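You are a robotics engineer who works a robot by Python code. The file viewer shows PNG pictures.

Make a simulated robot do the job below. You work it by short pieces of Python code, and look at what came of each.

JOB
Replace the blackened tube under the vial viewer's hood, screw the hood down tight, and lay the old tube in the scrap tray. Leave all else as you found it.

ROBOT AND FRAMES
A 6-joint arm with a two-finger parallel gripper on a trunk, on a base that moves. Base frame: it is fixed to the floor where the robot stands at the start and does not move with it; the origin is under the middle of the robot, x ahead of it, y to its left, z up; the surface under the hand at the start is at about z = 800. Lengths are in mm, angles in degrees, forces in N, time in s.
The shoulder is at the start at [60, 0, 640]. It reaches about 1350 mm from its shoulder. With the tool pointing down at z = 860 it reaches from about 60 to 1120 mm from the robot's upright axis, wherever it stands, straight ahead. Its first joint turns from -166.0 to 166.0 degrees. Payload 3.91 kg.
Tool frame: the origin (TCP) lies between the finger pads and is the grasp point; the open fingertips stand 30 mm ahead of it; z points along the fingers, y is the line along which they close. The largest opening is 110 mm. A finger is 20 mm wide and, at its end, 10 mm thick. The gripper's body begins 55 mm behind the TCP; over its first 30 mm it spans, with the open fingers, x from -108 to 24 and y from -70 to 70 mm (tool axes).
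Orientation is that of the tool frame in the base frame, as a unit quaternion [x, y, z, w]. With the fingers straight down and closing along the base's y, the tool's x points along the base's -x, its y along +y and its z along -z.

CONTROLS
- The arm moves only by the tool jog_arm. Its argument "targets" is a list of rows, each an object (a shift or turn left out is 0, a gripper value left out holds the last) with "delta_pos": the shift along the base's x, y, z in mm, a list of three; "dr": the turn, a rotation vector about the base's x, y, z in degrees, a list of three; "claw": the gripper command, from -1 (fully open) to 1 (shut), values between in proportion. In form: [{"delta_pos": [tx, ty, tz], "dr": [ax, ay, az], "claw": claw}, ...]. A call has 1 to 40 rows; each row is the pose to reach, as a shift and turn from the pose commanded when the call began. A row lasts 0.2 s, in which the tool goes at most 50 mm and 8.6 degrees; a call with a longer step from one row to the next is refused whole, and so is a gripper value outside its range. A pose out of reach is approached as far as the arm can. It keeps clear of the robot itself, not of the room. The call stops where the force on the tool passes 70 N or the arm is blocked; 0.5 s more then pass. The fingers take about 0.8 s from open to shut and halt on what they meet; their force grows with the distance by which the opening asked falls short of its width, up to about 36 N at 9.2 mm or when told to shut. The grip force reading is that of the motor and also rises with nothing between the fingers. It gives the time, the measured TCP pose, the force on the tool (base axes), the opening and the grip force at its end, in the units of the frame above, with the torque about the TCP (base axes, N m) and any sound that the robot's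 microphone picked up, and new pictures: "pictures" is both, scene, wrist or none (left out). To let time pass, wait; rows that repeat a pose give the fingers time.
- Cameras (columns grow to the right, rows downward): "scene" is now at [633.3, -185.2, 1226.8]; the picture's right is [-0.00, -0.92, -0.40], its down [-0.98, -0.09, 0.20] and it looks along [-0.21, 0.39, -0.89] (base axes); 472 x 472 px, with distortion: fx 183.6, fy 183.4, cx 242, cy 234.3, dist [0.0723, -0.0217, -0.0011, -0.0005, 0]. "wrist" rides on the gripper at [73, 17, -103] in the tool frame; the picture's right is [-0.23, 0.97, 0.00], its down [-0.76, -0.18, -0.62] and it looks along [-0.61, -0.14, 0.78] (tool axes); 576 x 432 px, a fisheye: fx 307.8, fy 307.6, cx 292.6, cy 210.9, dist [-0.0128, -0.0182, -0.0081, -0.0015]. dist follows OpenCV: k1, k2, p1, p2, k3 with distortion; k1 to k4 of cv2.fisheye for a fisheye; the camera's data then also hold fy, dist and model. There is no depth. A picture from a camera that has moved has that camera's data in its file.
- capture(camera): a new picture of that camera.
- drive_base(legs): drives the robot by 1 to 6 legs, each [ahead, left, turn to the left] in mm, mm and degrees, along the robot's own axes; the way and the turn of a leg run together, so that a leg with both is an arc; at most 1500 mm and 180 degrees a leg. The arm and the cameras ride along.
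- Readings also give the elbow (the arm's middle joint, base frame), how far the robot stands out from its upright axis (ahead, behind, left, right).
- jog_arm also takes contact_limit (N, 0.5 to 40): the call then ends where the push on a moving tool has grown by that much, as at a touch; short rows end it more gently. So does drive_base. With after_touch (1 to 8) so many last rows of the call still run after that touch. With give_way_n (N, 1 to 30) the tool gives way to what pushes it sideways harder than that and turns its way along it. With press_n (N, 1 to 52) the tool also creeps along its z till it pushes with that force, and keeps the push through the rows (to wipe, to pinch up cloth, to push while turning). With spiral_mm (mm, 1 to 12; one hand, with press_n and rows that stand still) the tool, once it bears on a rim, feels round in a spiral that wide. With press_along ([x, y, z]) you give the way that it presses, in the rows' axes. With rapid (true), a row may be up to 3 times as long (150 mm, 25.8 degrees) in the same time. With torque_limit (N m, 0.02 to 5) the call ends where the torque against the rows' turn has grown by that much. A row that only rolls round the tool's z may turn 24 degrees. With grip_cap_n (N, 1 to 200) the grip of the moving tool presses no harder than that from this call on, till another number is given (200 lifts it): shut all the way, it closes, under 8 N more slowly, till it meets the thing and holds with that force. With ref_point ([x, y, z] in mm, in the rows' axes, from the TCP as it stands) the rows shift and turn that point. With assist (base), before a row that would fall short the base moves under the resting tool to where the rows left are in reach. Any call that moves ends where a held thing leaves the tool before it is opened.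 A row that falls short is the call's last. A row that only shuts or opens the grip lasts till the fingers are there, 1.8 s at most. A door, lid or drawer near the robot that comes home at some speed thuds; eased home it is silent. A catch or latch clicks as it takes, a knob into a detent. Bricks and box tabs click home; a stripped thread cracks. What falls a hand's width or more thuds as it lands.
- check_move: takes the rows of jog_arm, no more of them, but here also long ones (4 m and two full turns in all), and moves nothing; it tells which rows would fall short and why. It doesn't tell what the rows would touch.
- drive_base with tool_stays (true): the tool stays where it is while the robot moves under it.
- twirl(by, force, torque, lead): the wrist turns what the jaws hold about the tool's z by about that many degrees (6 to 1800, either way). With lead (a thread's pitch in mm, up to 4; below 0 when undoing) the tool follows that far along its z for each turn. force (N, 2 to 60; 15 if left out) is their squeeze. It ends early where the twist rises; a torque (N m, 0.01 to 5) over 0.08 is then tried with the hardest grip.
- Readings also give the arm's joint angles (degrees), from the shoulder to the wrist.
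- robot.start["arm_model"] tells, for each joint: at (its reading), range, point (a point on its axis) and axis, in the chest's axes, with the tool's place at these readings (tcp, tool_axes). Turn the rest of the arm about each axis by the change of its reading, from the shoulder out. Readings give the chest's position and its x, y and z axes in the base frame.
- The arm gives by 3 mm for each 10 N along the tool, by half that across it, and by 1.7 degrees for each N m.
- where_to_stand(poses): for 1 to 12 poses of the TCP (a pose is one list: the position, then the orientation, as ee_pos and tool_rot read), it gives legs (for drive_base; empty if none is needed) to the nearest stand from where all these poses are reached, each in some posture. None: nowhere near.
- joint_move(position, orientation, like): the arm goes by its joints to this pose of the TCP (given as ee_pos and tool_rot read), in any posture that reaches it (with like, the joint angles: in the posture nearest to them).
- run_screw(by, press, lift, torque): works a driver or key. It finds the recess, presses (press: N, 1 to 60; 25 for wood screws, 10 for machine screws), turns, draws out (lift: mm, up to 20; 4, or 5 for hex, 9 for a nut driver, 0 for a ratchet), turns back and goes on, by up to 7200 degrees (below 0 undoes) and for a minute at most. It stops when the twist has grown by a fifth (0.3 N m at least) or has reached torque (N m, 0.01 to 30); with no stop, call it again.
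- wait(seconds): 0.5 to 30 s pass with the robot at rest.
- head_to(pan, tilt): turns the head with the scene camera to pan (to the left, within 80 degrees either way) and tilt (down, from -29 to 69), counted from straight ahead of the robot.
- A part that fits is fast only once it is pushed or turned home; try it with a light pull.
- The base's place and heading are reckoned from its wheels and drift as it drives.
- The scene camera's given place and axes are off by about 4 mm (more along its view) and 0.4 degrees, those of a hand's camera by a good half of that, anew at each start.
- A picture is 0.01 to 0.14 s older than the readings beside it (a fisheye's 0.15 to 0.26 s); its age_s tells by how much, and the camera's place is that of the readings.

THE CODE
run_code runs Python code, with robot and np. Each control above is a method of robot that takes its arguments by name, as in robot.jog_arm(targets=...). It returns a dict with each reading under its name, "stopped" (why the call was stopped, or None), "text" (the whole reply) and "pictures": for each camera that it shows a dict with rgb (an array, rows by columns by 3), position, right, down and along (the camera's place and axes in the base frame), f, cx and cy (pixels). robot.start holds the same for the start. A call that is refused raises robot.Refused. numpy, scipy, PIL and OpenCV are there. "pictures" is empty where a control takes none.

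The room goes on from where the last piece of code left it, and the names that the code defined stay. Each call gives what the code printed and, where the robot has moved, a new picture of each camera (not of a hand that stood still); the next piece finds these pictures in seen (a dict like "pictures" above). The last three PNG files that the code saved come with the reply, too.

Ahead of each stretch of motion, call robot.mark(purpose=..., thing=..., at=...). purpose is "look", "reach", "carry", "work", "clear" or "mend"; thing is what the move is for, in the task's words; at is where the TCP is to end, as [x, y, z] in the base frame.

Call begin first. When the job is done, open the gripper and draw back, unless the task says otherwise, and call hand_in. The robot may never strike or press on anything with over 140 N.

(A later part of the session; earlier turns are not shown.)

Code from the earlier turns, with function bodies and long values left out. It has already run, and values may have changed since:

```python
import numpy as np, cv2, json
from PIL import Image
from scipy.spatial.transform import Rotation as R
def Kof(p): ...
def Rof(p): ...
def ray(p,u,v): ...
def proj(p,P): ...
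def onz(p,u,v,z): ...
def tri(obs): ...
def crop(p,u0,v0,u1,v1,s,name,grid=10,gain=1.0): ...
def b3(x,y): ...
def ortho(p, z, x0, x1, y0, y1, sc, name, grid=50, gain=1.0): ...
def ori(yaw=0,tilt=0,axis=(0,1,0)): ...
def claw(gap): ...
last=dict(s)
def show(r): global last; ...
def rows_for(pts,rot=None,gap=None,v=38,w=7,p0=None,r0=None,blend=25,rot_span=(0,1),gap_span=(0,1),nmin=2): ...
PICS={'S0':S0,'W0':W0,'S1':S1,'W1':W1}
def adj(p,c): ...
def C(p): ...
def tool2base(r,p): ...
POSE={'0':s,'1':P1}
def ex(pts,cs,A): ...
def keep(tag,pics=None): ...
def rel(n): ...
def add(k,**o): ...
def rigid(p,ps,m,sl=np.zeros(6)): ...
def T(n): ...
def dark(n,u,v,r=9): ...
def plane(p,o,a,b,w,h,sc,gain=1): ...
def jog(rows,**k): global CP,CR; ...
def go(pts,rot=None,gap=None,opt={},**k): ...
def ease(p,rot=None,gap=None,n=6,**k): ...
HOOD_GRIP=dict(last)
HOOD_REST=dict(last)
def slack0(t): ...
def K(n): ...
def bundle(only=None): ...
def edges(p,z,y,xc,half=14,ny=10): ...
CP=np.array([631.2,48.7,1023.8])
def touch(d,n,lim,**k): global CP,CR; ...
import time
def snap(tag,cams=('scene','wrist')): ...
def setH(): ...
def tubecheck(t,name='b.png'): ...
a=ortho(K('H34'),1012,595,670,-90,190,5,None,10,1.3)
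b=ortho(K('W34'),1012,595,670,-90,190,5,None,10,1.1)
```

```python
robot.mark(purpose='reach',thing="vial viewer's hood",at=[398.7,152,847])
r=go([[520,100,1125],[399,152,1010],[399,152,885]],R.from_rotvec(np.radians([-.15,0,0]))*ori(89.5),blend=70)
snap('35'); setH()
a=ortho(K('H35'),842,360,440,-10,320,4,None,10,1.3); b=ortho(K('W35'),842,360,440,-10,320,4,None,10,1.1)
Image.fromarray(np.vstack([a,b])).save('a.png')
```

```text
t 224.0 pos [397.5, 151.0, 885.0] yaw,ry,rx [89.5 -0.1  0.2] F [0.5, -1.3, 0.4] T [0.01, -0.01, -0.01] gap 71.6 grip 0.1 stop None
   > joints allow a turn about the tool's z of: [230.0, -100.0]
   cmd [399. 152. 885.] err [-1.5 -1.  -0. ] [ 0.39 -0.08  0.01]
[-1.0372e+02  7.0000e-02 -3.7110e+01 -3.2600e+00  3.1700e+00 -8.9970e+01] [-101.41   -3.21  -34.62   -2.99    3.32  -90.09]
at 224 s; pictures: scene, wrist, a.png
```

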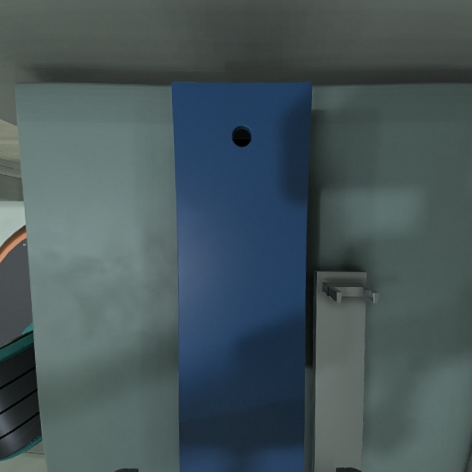

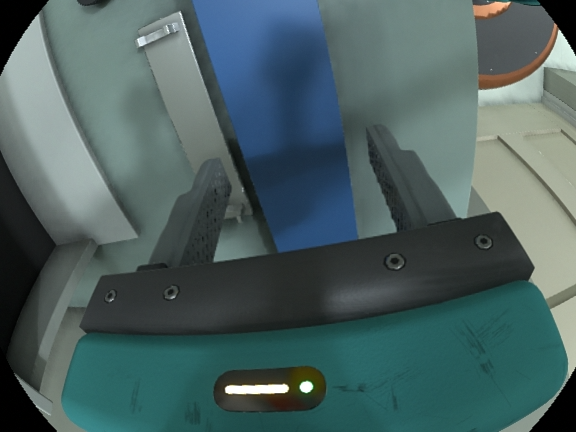

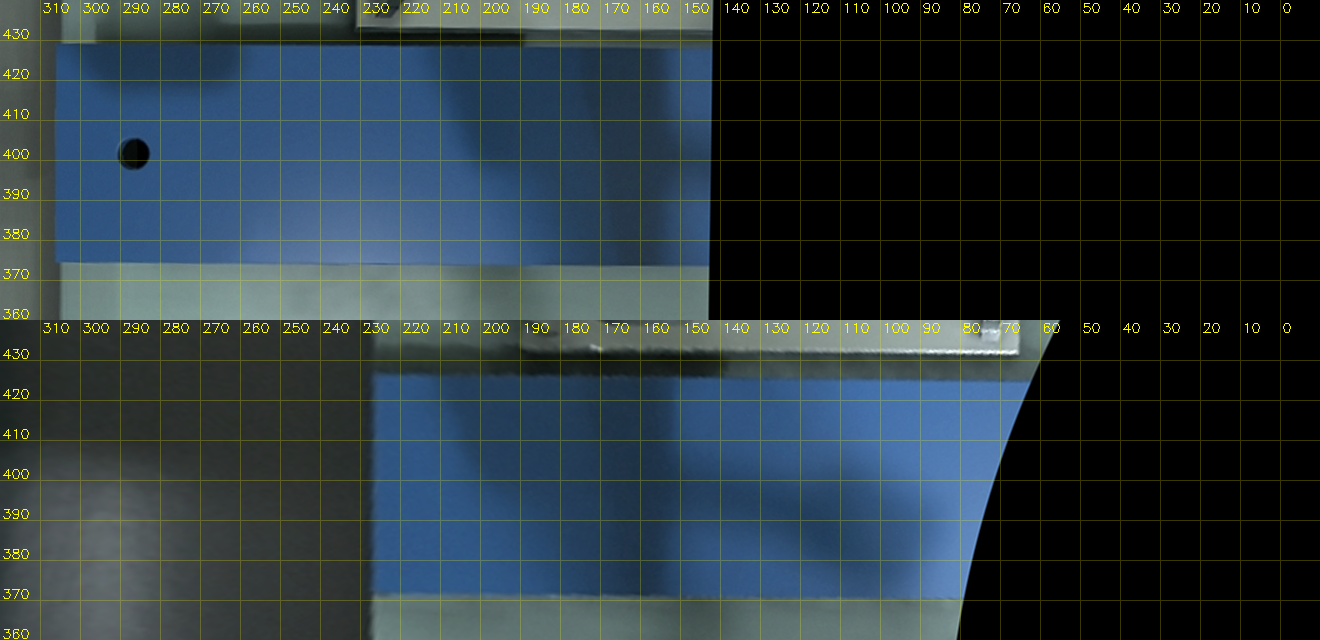

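```python
r=ease([399.4,152.3,846.5],n=6)
assert abs(r['ee_pos'][0]-398.5)<3
r=jog([{'claw':1}]); snap('36'); HG2=dict(last)
robot.mark(purpose='carry',thing="vial viewer's hood",at=[630.7,48.7,1035])
dy=r['ee_pos'][1]-151.8
r=go([[399.4,152.3,985],[470,110,1125],[630.7,48.7+dy,1125],[630.7,48.7+dy,1100]],blend=70)
snap('37')
crop(PICS['H37'],0,0,472,472,3,'a.png',grid=50,gain=1.5)
```

```text
t 225.6 pos [399.6, 152.9, 847.0] yaw,ry,rx [89.5 -0.1  0.2] F [-0.3, -0.1, 0.2] T [0.0, -0.01, 0.04] gap 71.6 grip 0.0 stop None
   > joints allow a turn about the tool's z of: [230.0, -100.0]
   cmd [399.4 152.3 846.5] err [0.2 0.6 0.5] [ 0.39 -0.08  0.01]
t 226.5 pos [399.1, 153.2, 847.0] yaw,ry,rx [89.5  0.1  0.2] F [0.5, 0.2, 0.0] T [0.21, -0.04, 0.04] gap 55.9 grip 36.0 stop None
   > mean force: [0.04, -0.33, 0.27]
   > joints allow a turn about the tool's z of: [230.0, -100.0]
   cmd [399.4 152.3 846.5] err [-0.3  0.9  0.5] [0.39 0.08 0.01]
t 230.0 pos [629.5, 49.2, 1100.5] yaw,ry,rx [89.5  0.1  0.1] F [-1.2, -0.4, -0.4] T [0.04, 0.01, 0.0] gap 55.9 grip 36.2 stop None
   > joints allow a turn about the tool's z of: [250.0, -80.0]
   cmd [ 630.7   50.1 1100. ] err [-1.2 -0.9  0.5] [0.23 0.08 0.01]
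at 230 s; pictures: scene, wrist, a.png
```

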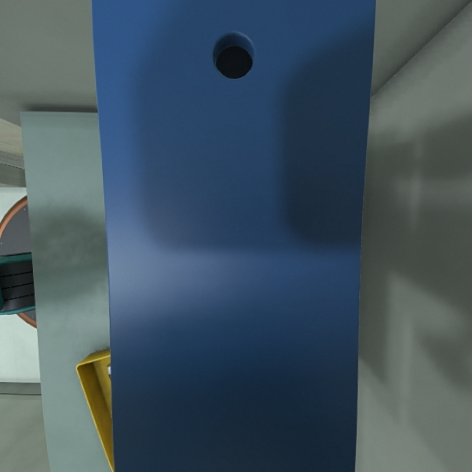

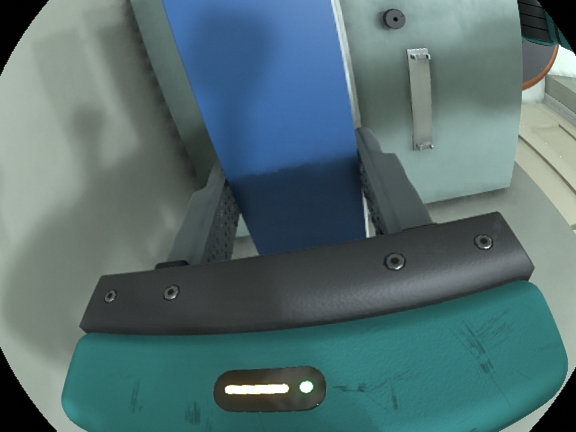

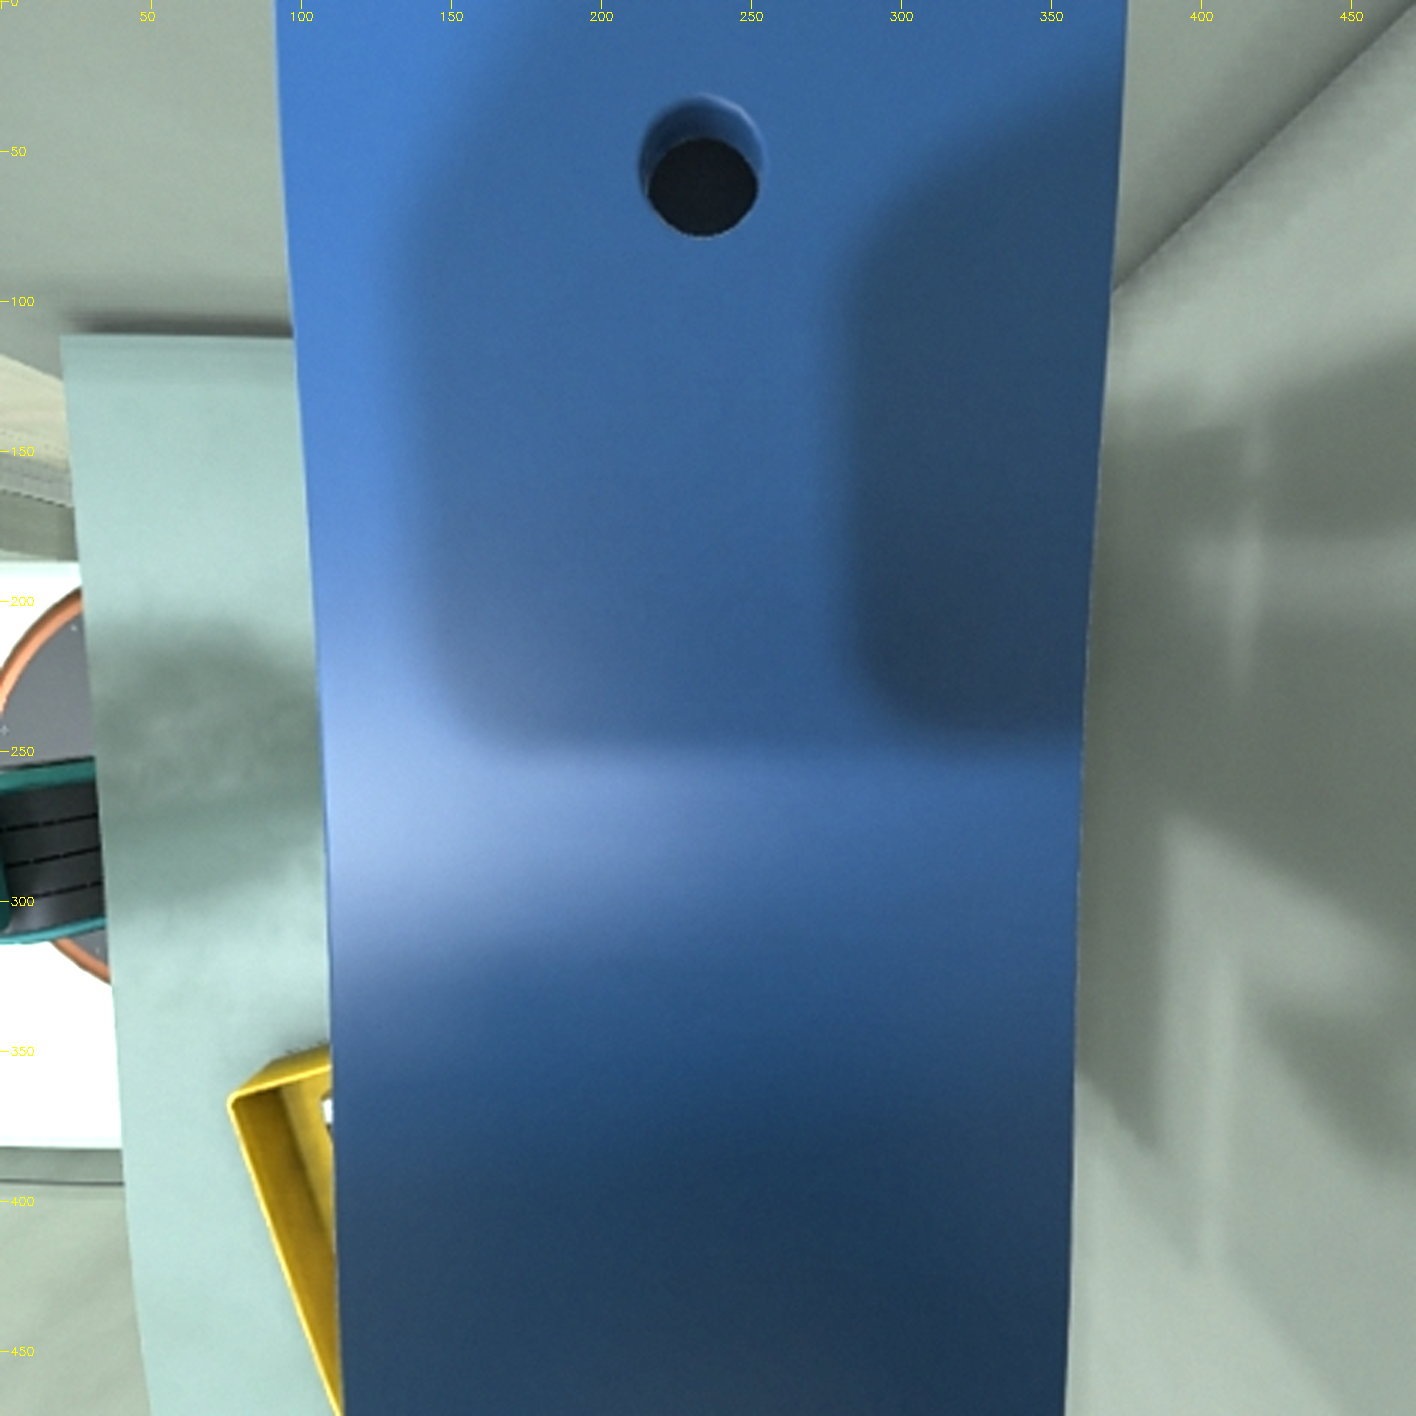

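```python
p=T('H37')
for z in (4,5,6):
    f=lambda u,v:(lambda o,d:o+d*(z-o[2])/d[2])(*ray(p,u,v))
    print(z,'hole',((f(233.6,30.6)+f(233.6,78.5))/2).round(2),'edges',f(102,160).round(1),f(365.5,160).round(1),f(113,450).round(1),f(355,450).round(1))
print('stud in H34',onz(K('H34'),239.4,169.2,1043.5).round(1))
r=ease([631.2,50.4,1054],R.from_rotvec(np.radians([-.15,0,0]))*ori(89.48),n=8,contact_limit=5)
snap('38')
crop(PICS['H38'],195,15,275,95,10,'a.png',gain=3)
a=ortho(K('W16'),988,570,700,-60,160,4,None,10,1.2); b=ortho(K('W38'),988,570,700,-60,160,4,None,10,1.2)
Image.fromarray(np.vstack([a,b])).save('b.png')
print('hole',((onz(K('H38'),233.6,30.6,r['ee_pos'][2]-5)+onz(K('H38'),233.6,78.5,r['ee_pos'][2]-5))/2).round(1))
```

```text
4 hole [-132.65   -1.71    4.  ] edges [-113.3   24.2    4. ] [-113.6  -27.9    4. ] [-51.9  24.3   4. ] [-51.7 -28.    4. ]
5 hole [-133.46   -1.67    5.  ] edges [-113.6   24.9    5. ] [-113.9  -28.5    5. ] [-50.6  25.    5. ] [-50.4 -28.7   5. ]
6 hole [-134.27   -1.63    6.  ] edges [-113.9   25.6    6. ] [-114.2  -29.2    6. ] [-49.4  25.7   6. ] [-49.2 -29.3   6. ]
stud in H34 [ 634.1  183.4 1043.5]
t 232.5 pos [631.0, 49.8, 1054.0] yaw,ry,rx [89.5  0.1  0.2] F [0.0, -0.1, -1.3] T [-0.01, -0.04, -0.01] gap 55.9 grip 36.2 stop None
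   > joints allow a turn about the tool's z of: [250.0, -80.0]
   cmd [ 631.2   50.4 1054. ] err [-0.2 -0.6 -0. ] [0.39 0.08 0.03]
hole [ 633.9  183.  1049. ]
at 232 s; pictures: scene, wrist, a.png, b.png
```

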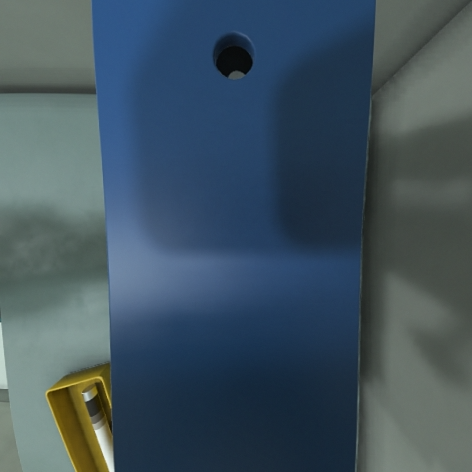

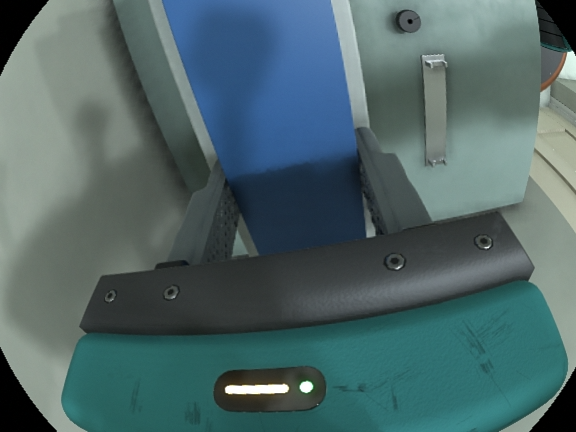

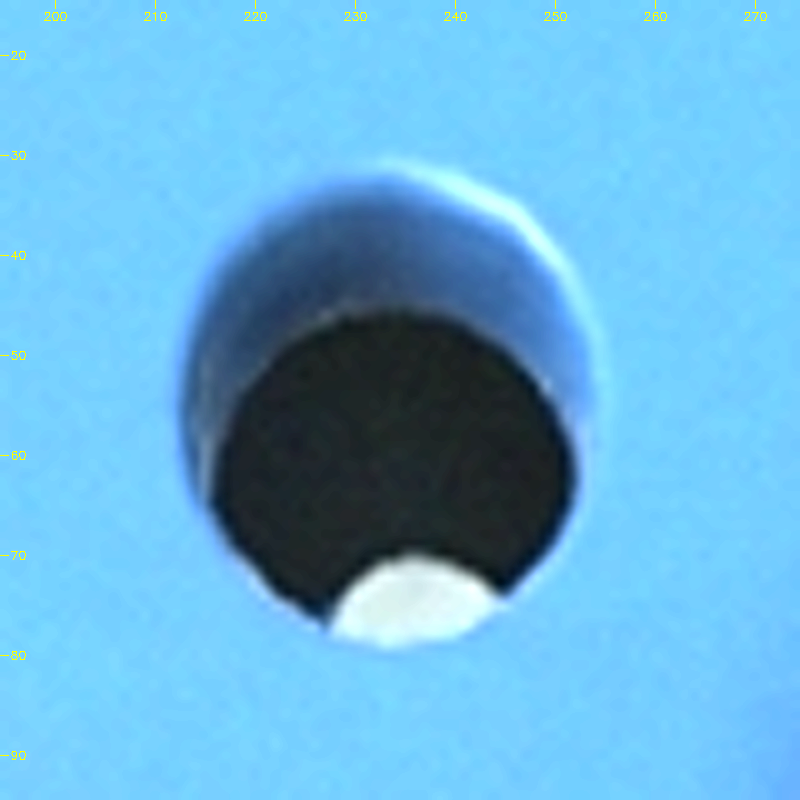

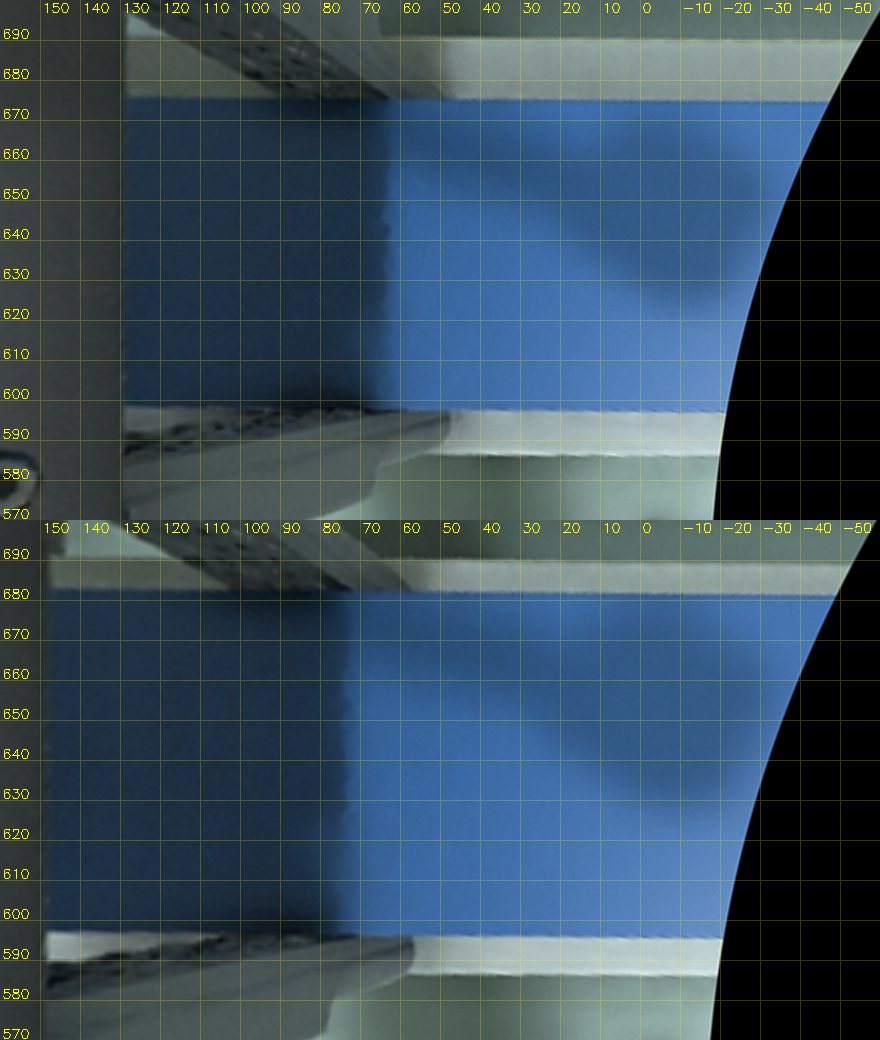

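```python
r=touch([0.1,0,-23],16,6)
snap('39')
```

```text
t 234.1 pos [631.1, 49.2, 1048.8] yaw,ry,rx [89.5  0.1  0.1] F [0.5, -1.6, -0.7] T [0.04, 0.02, 0.03] gap 55.9 grip 36.1 stop stopped in row 6: the force on the tool changed by as much as was asked; the commanded pose now lies on the row's line, as far along as the tool got
   > joints allow a turn about the tool's z of: [250.0, -80.0]
   > stopped in row 6: the force on the tool changed by as much as was asked; the commanded pose now lies on the row's line, as far along as the tool got
   cmd [ 631.1   49.2 1048.8] err [0. 0. 0.] [0. 0. 0.]
at 234 s; pictures: scene, wrist
```

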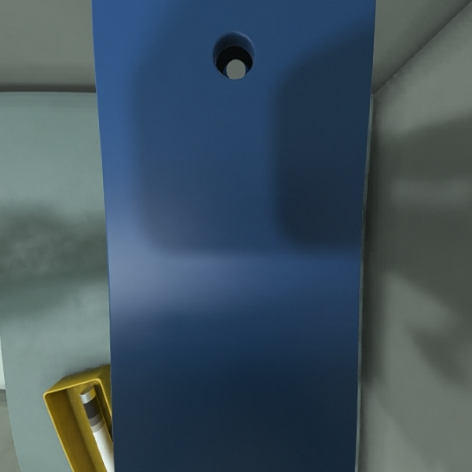

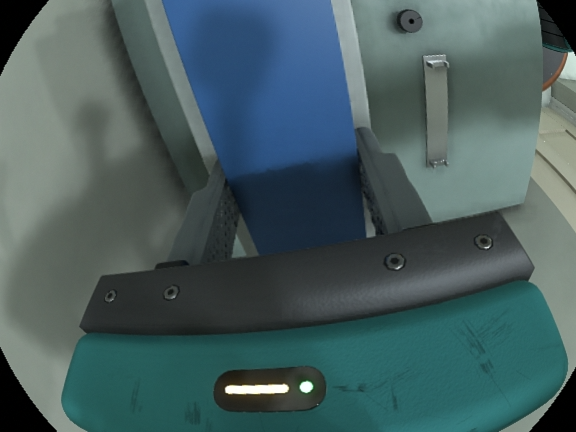

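```python
crop(PICS['H39'],195,15,275,95,10,'a.png',gain=2.2)
zt=POSE['39']['ee_pos'][2]-6
Image.fromarray(np.hstack([ortho(K('H39'),z,626,642,175,191,36,None,2,2.2) for z in (zt,zt-3)])).save('b.png')
def pedge(n,xc,y):
    p=K(n); xs=np.arange(xc-4,xc+4,.05); prof=0
    for yy in np.linspace(y-5,y+5,12):
        uv=proj(p,np.c_[xs+(yy-y)*.008,np.full_like(xs,yy),np.full_like(xs,988)]).astype(np.float32)
        prof=prof+cv2.remap(p['rgb'].astype(np.float32).mean(2),uv[None,:,0],uv[None,:,1],cv2.INTER_CUBIC)[0]
    g=np.abs(np.gradient(cv2.GaussianBlur(prof[None],(0,0),6)[0])); return xs[np.argmax(g)]
for t in ('16','38','39'):
    sl=slack0(t); x0=POSE[t]['ee_pos'][0]+sl[0]
    print(t,[round(pedge('W'+t,690,y)-x0,2) for y in (-40,-20,0,20,40)],[round(pedge('W'+t,586.5,y)-x0,2) for y in (-10,10,30,50)],POSE[t]['tool_rot'],POSE[t]['joint angles'])
```

```text
16 [np.float64(59.76), np.float64(59.81), np.float64(60.01), np.float64(60.26), np.float64(60.36)] [np.float64(-44.19), np.float64(-44.19), np.float64(-44.14), np.float64(-43.94)] [-0.704, 0.711, -0.001, 0.0] [-5.0, -2.6, 0.0, 96.6, -0.1, 85.7, -84.4]
38 [np.float64(58.03), np.float64(58.23), np.float64(58.33), np.float64(58.68), np.float64(59.03)] [np.float64(-44.82), np.float64(-44.77), np.float64(-44.67), np.float64(-44.57)] [-0.704, 0.71, 0.002, 0.001] [-5.0, -2.4, 0.0, 94.6, 0.2, 87.8, -84.6]
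39 [np.float64(58.23), np.float64(58.48), np.float64(58.63), np.float64(58.68), np.float64(59.13)] [np.float64(-44.97), np.float64(-44.72), np.float64(-44.67), np.float64(-44.52)] [-0.704, 0.71, 0.001, 0.0] [-5.0, -2.4, 0.0, 94.9, 0.1, 87.4, -84.5]
at 234 s; pictures: a.png, b.png
```

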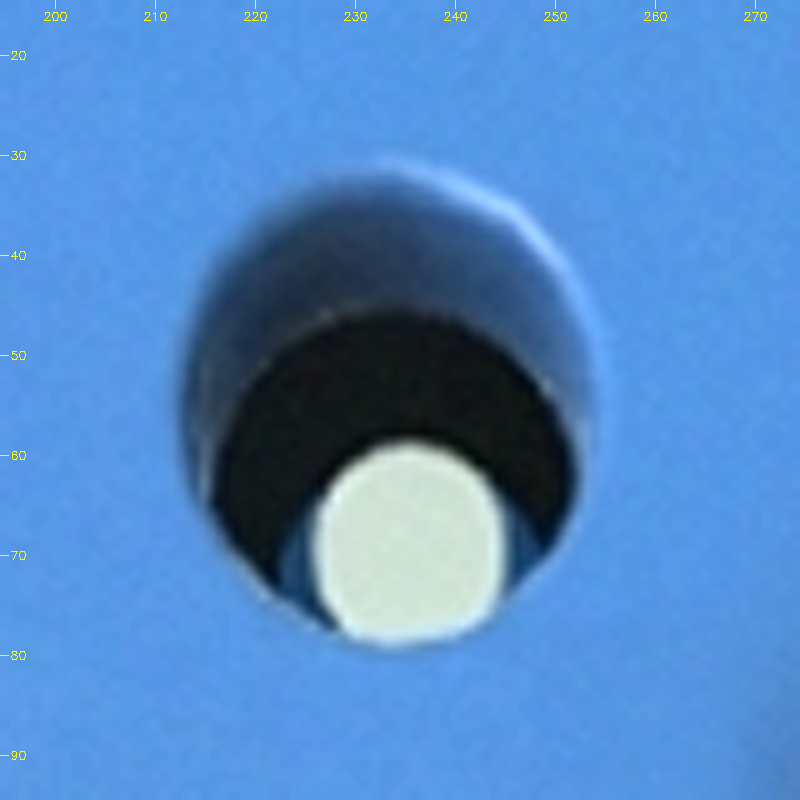

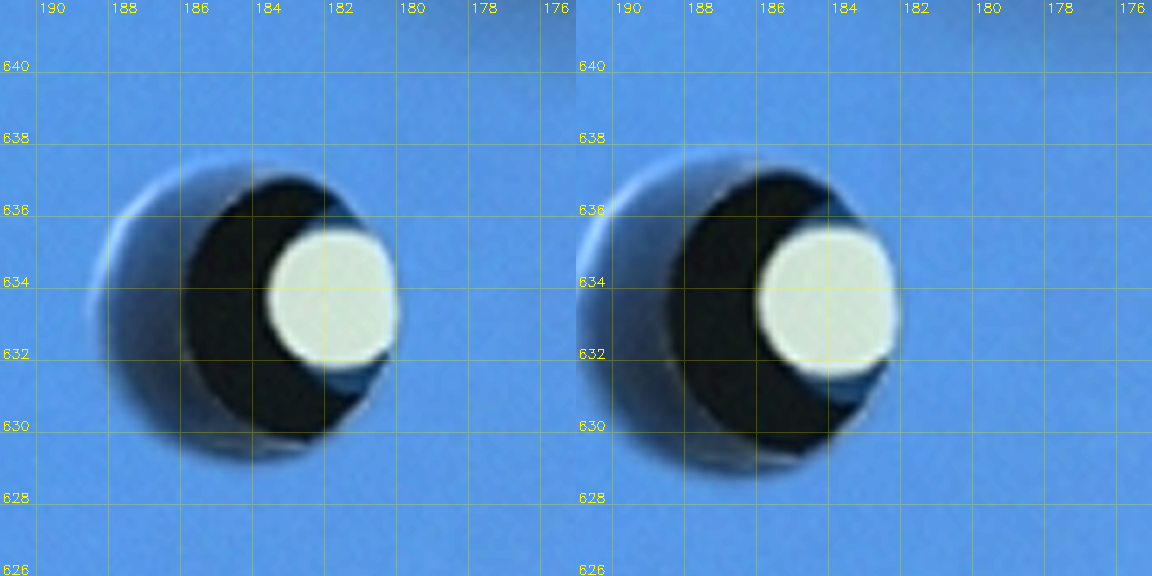

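```python
r=jog([{'delta_pos':[-.3,-.15,.3],'dr':[0,0,-.2]},{'delta_pos':[-.5,-.3,.3],'dr':[0,0,-.35]}])
snap('40')
t='40'; x0=POSE[t]['ee_pos'][0]+slack0(t)[0]
print(t,[round(pedge('W'+t,690,y)-x0,2) for y in (-40,-20,0,20,40)],[round(pedge('W'+t,586.5,y)-x0,2) for y in (-10,10,30,50)])
crop(PICS['H40'],195,15,275,95,10,'a.png',gain=2.2)
r=touch([0,0,-18],14,6)
snap('41')
crop(PICS['H41'],195,0,275,95,10,'b.png',gain=2.2)
```

```text
t 234.7 pos [631.2, 49.1, 1048.9] yaw,ry,rx [89.5  0.1  0.2] F [0.5, 0.2, -0.1] T [-0.01, -0.01, 0.01] gap 55.9 grip 35.9 stop None
   > joints allow a turn about the tool's z of: [250.0, -80.0]
   cmd [ 630.7   50.1 1049.1] err [ 0.5 -1.  -0.2] [0.39 0.08 0.38]
40 [np.float64(58.78), np.float64(58.93), np.float64(59.08), np.float64(59.33), np.float64(59.68)] [np.float64(-44.77), np.float64(-44.57), np.float64(-44.52), np.float64(-44.37)]
t 238.1 pos [630.3, 50.5, 1035.5] yaw,ry,rx [89.5  0.1  0.2] F [0.8, 0.1, -0.3] T [-0.07, -0.02, -0.03] gap 55.9 grip 35.8 stop stopped in row 14: the force on the tool changed by as much as was asked; the commanded pose now lies on the row's line, as far along as the tool got
   > joints allow a turn about the tool's z of: [250.0, -80.0]
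   > stopped in row 14: the force on the tool changed by as much as was asked; the commanded pose now lies on the row's line, as far along as the tool got
   cmd [ 630.3   50.5 1035.5] err [0. 0. 0.] [0. 0. 0.]
at 238 s; pictures: scene, wrist, a.png, b.png
```

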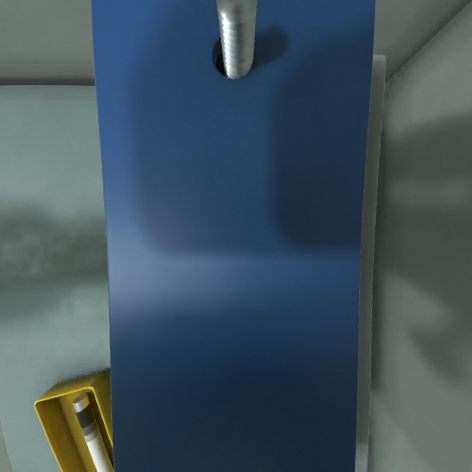

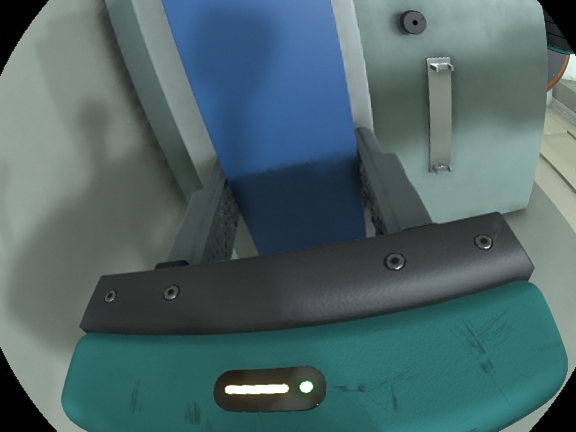

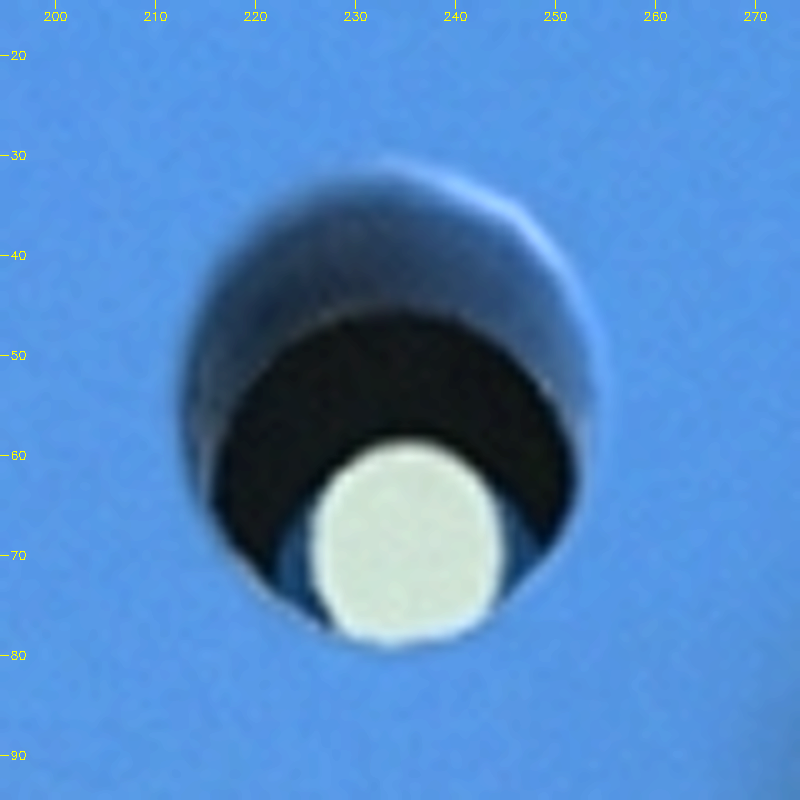

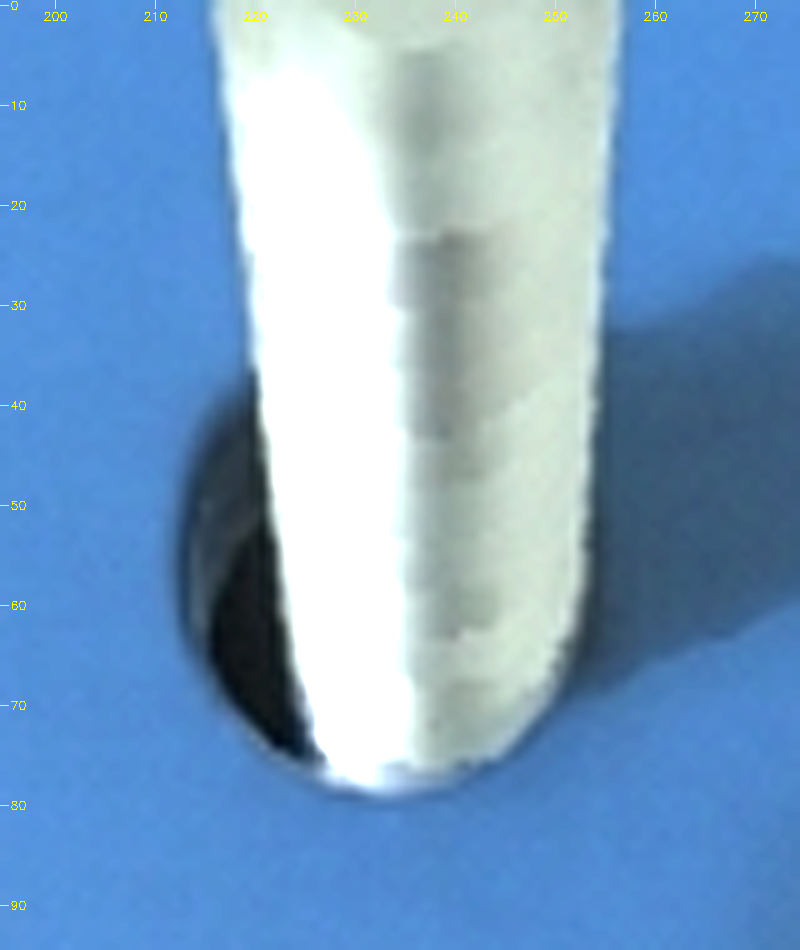

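```python
robot.mark(purpose='clear',thing="vial viewer's hood",at=[630.5,50,1090])
r=jog([{'claw':claw(72)}])
robot.mark(purpose='reach',thing="left thumb nut of the hood",at=[491,14.5,834.5])
r=go([[630.5,50,1110],[491,14.5,1100],[491,14.5,866]],ori(90),gap=42,gap_span=(.4,1),blend=45)
robot.mark(purpose='look',thing="left thumb nut of the hood",at=[491,14.5,866])
h=show(robot.head_to(pan=23.7,tilt=12.2)); print(h['head pan, tilt'])
def snap(tag,cams=('scene','wrist')):
    time.sleep(.4); p={}
    for c in cams: p.update(robot.capture(camera=c)['pictures'])
    keep(tag,p)
snap('42'); print(rel('S42'))
def findnut(t,P):
    a=dark('S'+t,*proj(K('S'+t),P)[0],15); b=dark('W'+t,*proj(K('W'+t),P)[0],10)
    a=dark('S'+t,*a,14); b=dark('W'+t,*b,9)
    print(a,b,tri([(K('S'+t),*a),(K('W'+t),*b)]),onz(K('W'+t),*b,P[2]).round(1),onz(K('S'+t),*a,P[2]).round(1),'slack',slack0(t)[:3].round(1))
    return tri([(K('S'+t),*a),(K('W'+t),*b)])[0]
N=findnut('42',[491,14.5,820.4])
```

```text
t 238.6 pos [630.3, 50.5, 1035.4] yaw,ry,rx [89.5  0.1  0.2] F [-0.4, 0.1, -0.6] T [0.01, 0.0, 0.03] gap 71.6 grip 0.1 stop None
   > mean force: [0.12, 0.12, 0.09]
   > joints allow a turn about the tool's z of: [250.0, -80.0]
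   cmd [ 630.7   50.1 1035.5] err [-0.4  0.4 -0.1] [0.39 0.08 0.38]
t 241.8 pos [488.5, 16.2, 867.9] yaw,ry,rx [90.   0.2  0.2] F [0.1, 0.1, 0.0] T [-0.01, 0.02, 0.02] gap 41.3 grip 0.0 stop None
   > joints allow a turn about the tool's z of: [260.0, -80.0]
   cmd [491.   14.5 866. ] err [-2.5  1.7  1.9] [ 0.24  0.24 -0.  ]
t 243.1 pos [488.6, 16.2, 868.3] yaw,ry,rx [90.   0.2  0.2] F [0.5, -0.2, 0.4] T [0.01, -0.02, -0.01] gap 41.3 grip 0.0 stop None
[23.8, 12.3]
(array([-89.8825882 ,  37.5825882 , -42.75990415]), array([-28.22864716,  -9.05195991, -90.72487361]))
(np.float64(407.14), np.float64(404.27)) (np.float64(289.11), np.float64(140.29)) (array([491.5,  15.1, 819.4]), [0.3, 0.3]) [491.1  14.6 820.4] [491.4  16.1 820.4] slack [ 0.2 -0.1 -0.3]
at 243 s; pictures: scene, wrist
```

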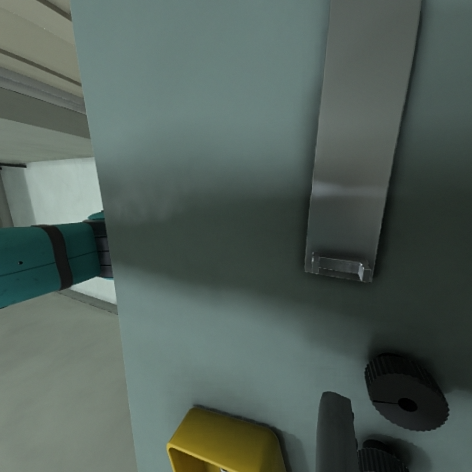

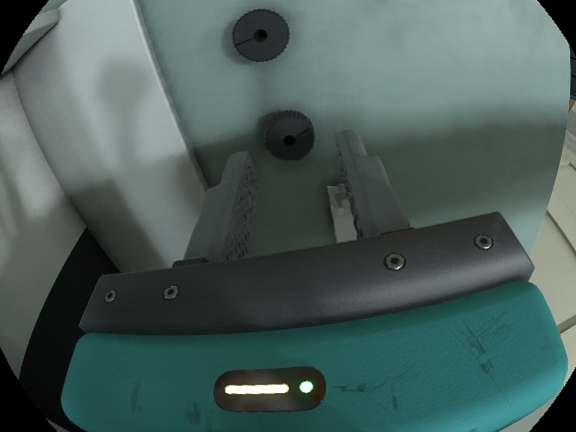

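```python
robot.mark(purpose='reach',thing="left thumb nut of the hood",at=[491.5,15,834.5])
r=ease([492.2,14.3,833.8],n=7)
snap('43')
def nutoff(t,ztop):
    b=dark('W'+t,295,172,12); b=dark('W'+t,*b,11); ps=POSE[t]
    z=ps['ee_pos'][2]+slack0(t)[2]-ztop; o,d=ray(T('W'+t),*b); P=o+d*(z-o[2])/d[2]
    print('px',b,'tool',P.round(2),'base off',R.from_quat(ps['tool_rot']).apply(P).round(2)); return R.from_quat(ps['tool_rot']).apply(P)
o=nutoff('43',820.3)
nutoff('6',820.3); nutoff('11',820.3)
```

```text
t 244.8 pos [490.8, 13.4, 834.1] yaw,ry,rx [90.   0.2  0.2] F [-0.7, 0.8, 0.9] T [-0.04, 0.02, 0.01] gap 41.3 grip 0.1 stop None
   > joints allow a turn about the tool's z of: [260.0, -80.0]
   cmd [492.2  14.3 833.8] err [-1.4 -0.9  0.3] [ 0.24  0.24 -0.  ]
px (np.float64(292.44), np.float64(174.47)) tool [-0.09 -1.1  14.83] base off [  1.03   0.16 -14.83]
px (np.float64(295.2), np.float64(172.6)) tool [-0.07  0.19 15.94] base off [-2.200e-01  1.000e-02 -1.594e+01]
px (np.float64(294.81), np.float64(175.32)) tool [ 0.45  0.11 12.82] base off [ -0.03  -0.52 -12.82]
at 245 s; pictures: scene, wrist
```

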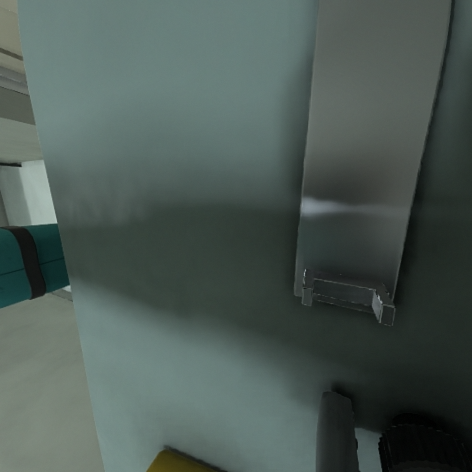

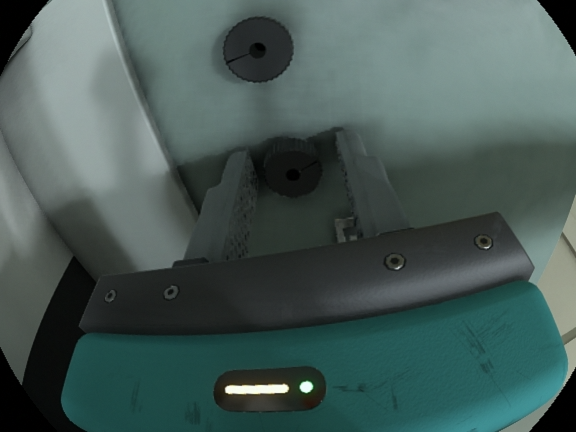

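```python
r=jog([{'delta_pos':[.8,0,0],'claw':claw(33)},{'delta_pos':[.8,0,0],'claw':1}],grip_cap_n=20)
snap('44'); nutoff('44',820.3)
robot.mark(purpose='carry',thing="left thumb nut of the hood",at=[632,184.2,1069])
r=go([[492,14.3,980],[520,70,1125],[632.3,184.1,1125],[632.3,184.1,1088]],blend=70)
snap('45')
def studview(t):
    a=crop(PICS['S'+t],370,370,450,450,9,'a.png',gain=2); b=crop(PICS['W'+t],255,100,335,180,9,'a.png',gain=1.6)
    Image.fromarray(np.hstack([a,b])).save('a.png')
studview('45')
```

```text
t 246.2 pos [491.5, 11.9, 834.7] yaw,ry,rx [90.   0.3  0.2] F [0.3, -0.6, -0.4] T [0.0, 0.02, -0.03] gap 26.9 grip 21.0 stop None
   > joints allow a turn about the tool's z of: [260.0, -80.0]
   cmd [493.   14.3 833.8] err [-1.5 -2.4  0.9] [ 0.16  0.32 -0.  ]
px (np.float64(295.63), np.float64(175.94)) tool [-1.    0.17 14.54] base off [ -0.25   1.04 -14.54]
t 249.8 pos [630.1, 182.7, 1088.1] yaw,ry,rx [90.1 -0.1  0.1] F [0.0, -0.5, -0.1] T [0.01, 0.02, 0.0] gap 26.9 grip 22.1 stop None
   > joints allow a turn about the tool's z of: [240.0, -100.0]
   cmd [ 632.3  184.1 1088. ] err [-2.2 -1.4  0.1] [ 0.08 -0.08  0.08]
at 250 s; pictures: scene, wrist, a.png
```

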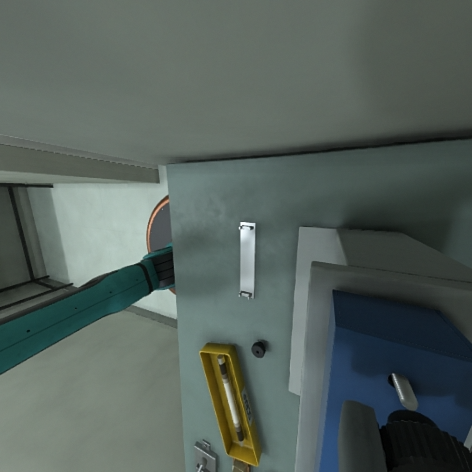

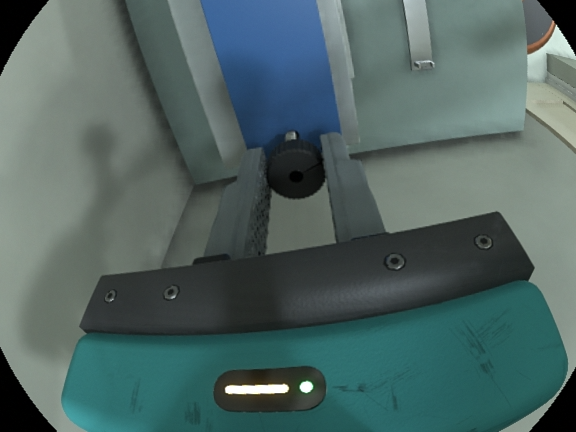

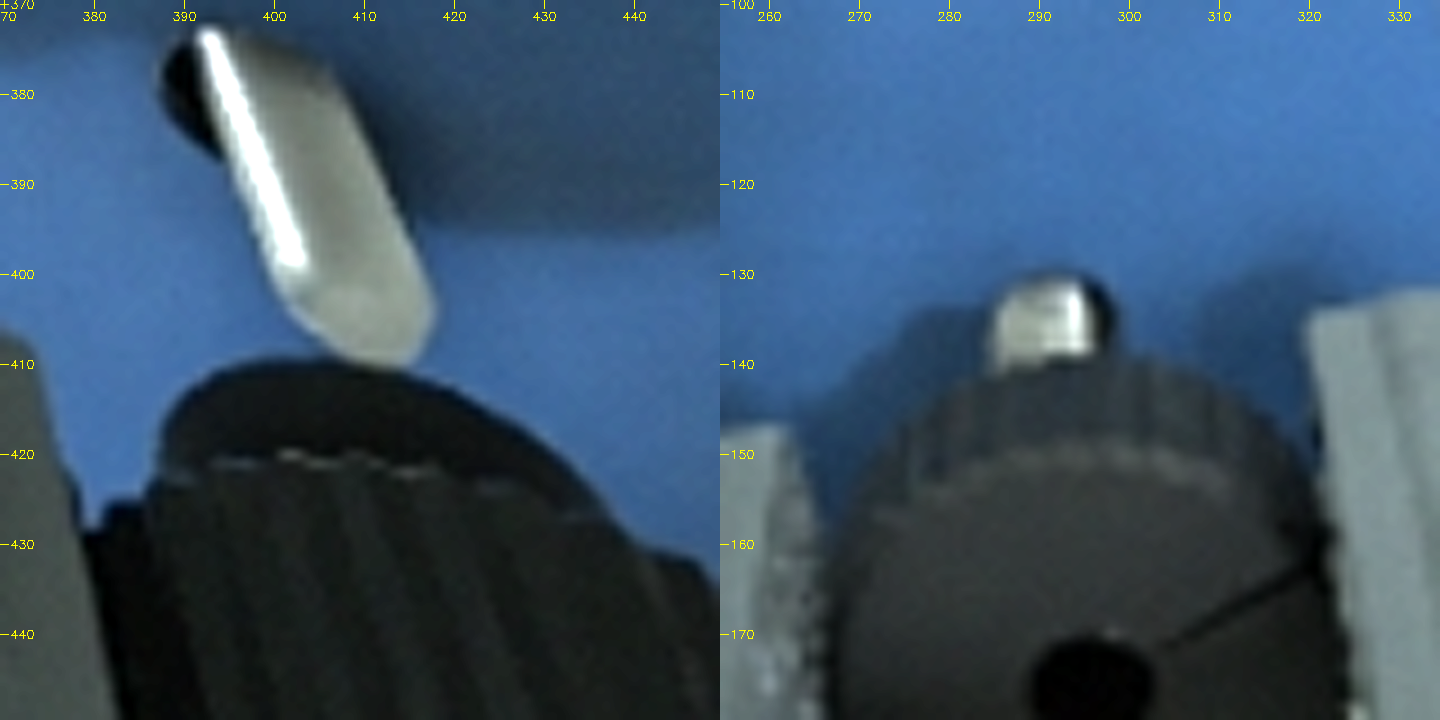

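```python
def tz(p,u,v,z):
    o,d=ray(p,u,v); return o+d*(z-o[2])/d[2]
def stud_tool(t,tipS,axW):
    # tip ray of the scene camera cut with the upright plane through the wrist camera's ray
    o,d=ray(T('S'+t),*tipS); o2,d2=ray(T('W'+t),*axW); n=np.cross(d2,[0,0,1]); P=o+d*((o2-o)@n)/(d@n)
    z=POSE[t]['ee_pos'][2]+slack0(t)[2]-1043.3
    print('cut',P.round(2),'| on height',tz(T('S'+t),*tipS,z).round(2),'| wrist at hood top',tz(T('W'+t),*axW,z+13.3).round(2))
stud_tool('5',(392.8,376.2),(293.3,125.5))
stud_tool('45',(411,406.5),(290.2,135.2))
# nut in the hand: overlay of its collar's and head's rims
def overlay(t,cs,name):
    outs=[]
    for n,(u0,v0,u1,v1) in (('S'+t,(372,372,472,472)),('W'+t,(245,110,345,210))):
        im=crop(PICS[n],u0,v0,u1,v1,7,name,gain=2.2)
        for c,rad,col in cs:
            a=np.linspace(0,2*np.pi,48); uv=proj(T(n),np.array(c)+rad*np.c_[np.cos(a),np.sin(a),0*a])
            for u,v in uv: cv2.circle(im,(int((u-u0+.5)*7),int((v-v0+.5)*7)),1,col,-1)
        outs.append(im)
    Image.fromarray(np.hstack(outs)).save(name)
overlay('45',[((-1,.1,34.6),8,(255,0,0)),((-1,.1,14.5),3.2,(255,0,0)),((-1,.1,14.5),13,(255,0,0)),((-1.3,-2.1,44.8),2.1,(0,255,0)),((-1.3,-2.1,58.1),3,(0,255,0))],'b.png')
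```

```text
cut [-0.93 -0.73 59.16] | on height [ 6.000e-02 -1.150e+00  6.029e+01] | wrist at hood top [-0.82 -0.71 73.59]
cut [-2.02 -2.87 44.82] | on height [-1.96 -2.9  44.88] | wrist at hood top [-0.07 -2.39 58.18]
at 250 s; pictures: b.png
```

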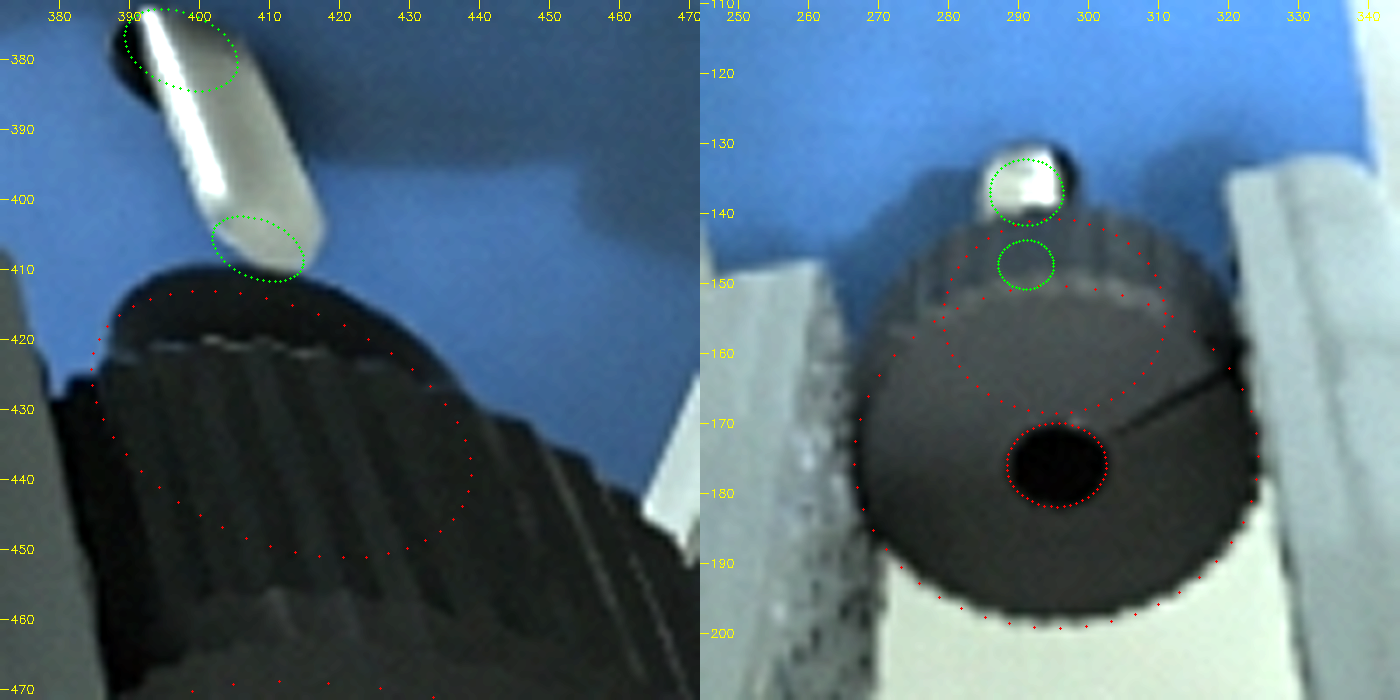

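```python
r=ease(CP+[2.1,-1.0,-6],n=5)
snap('46'); studview('46')
```

```text
t 251.1 pos [634.1, 183.4, 1082.1] yaw,ry,rx [90.1  0.1  0.1] F [-0.5, 0.0, -0.4] T [-0.01, -0.04, -0.01] gap 26.9 grip 21.3 stop None
   > joints allow a turn about the tool's z of: [240.0, -100.0]
   cmd [ 634.4  183.1 1082. ] err [-0.3  0.3  0.1] [0.08 0.08 0.08]
at 251 s; pictures: scene, wrist, a.png
```

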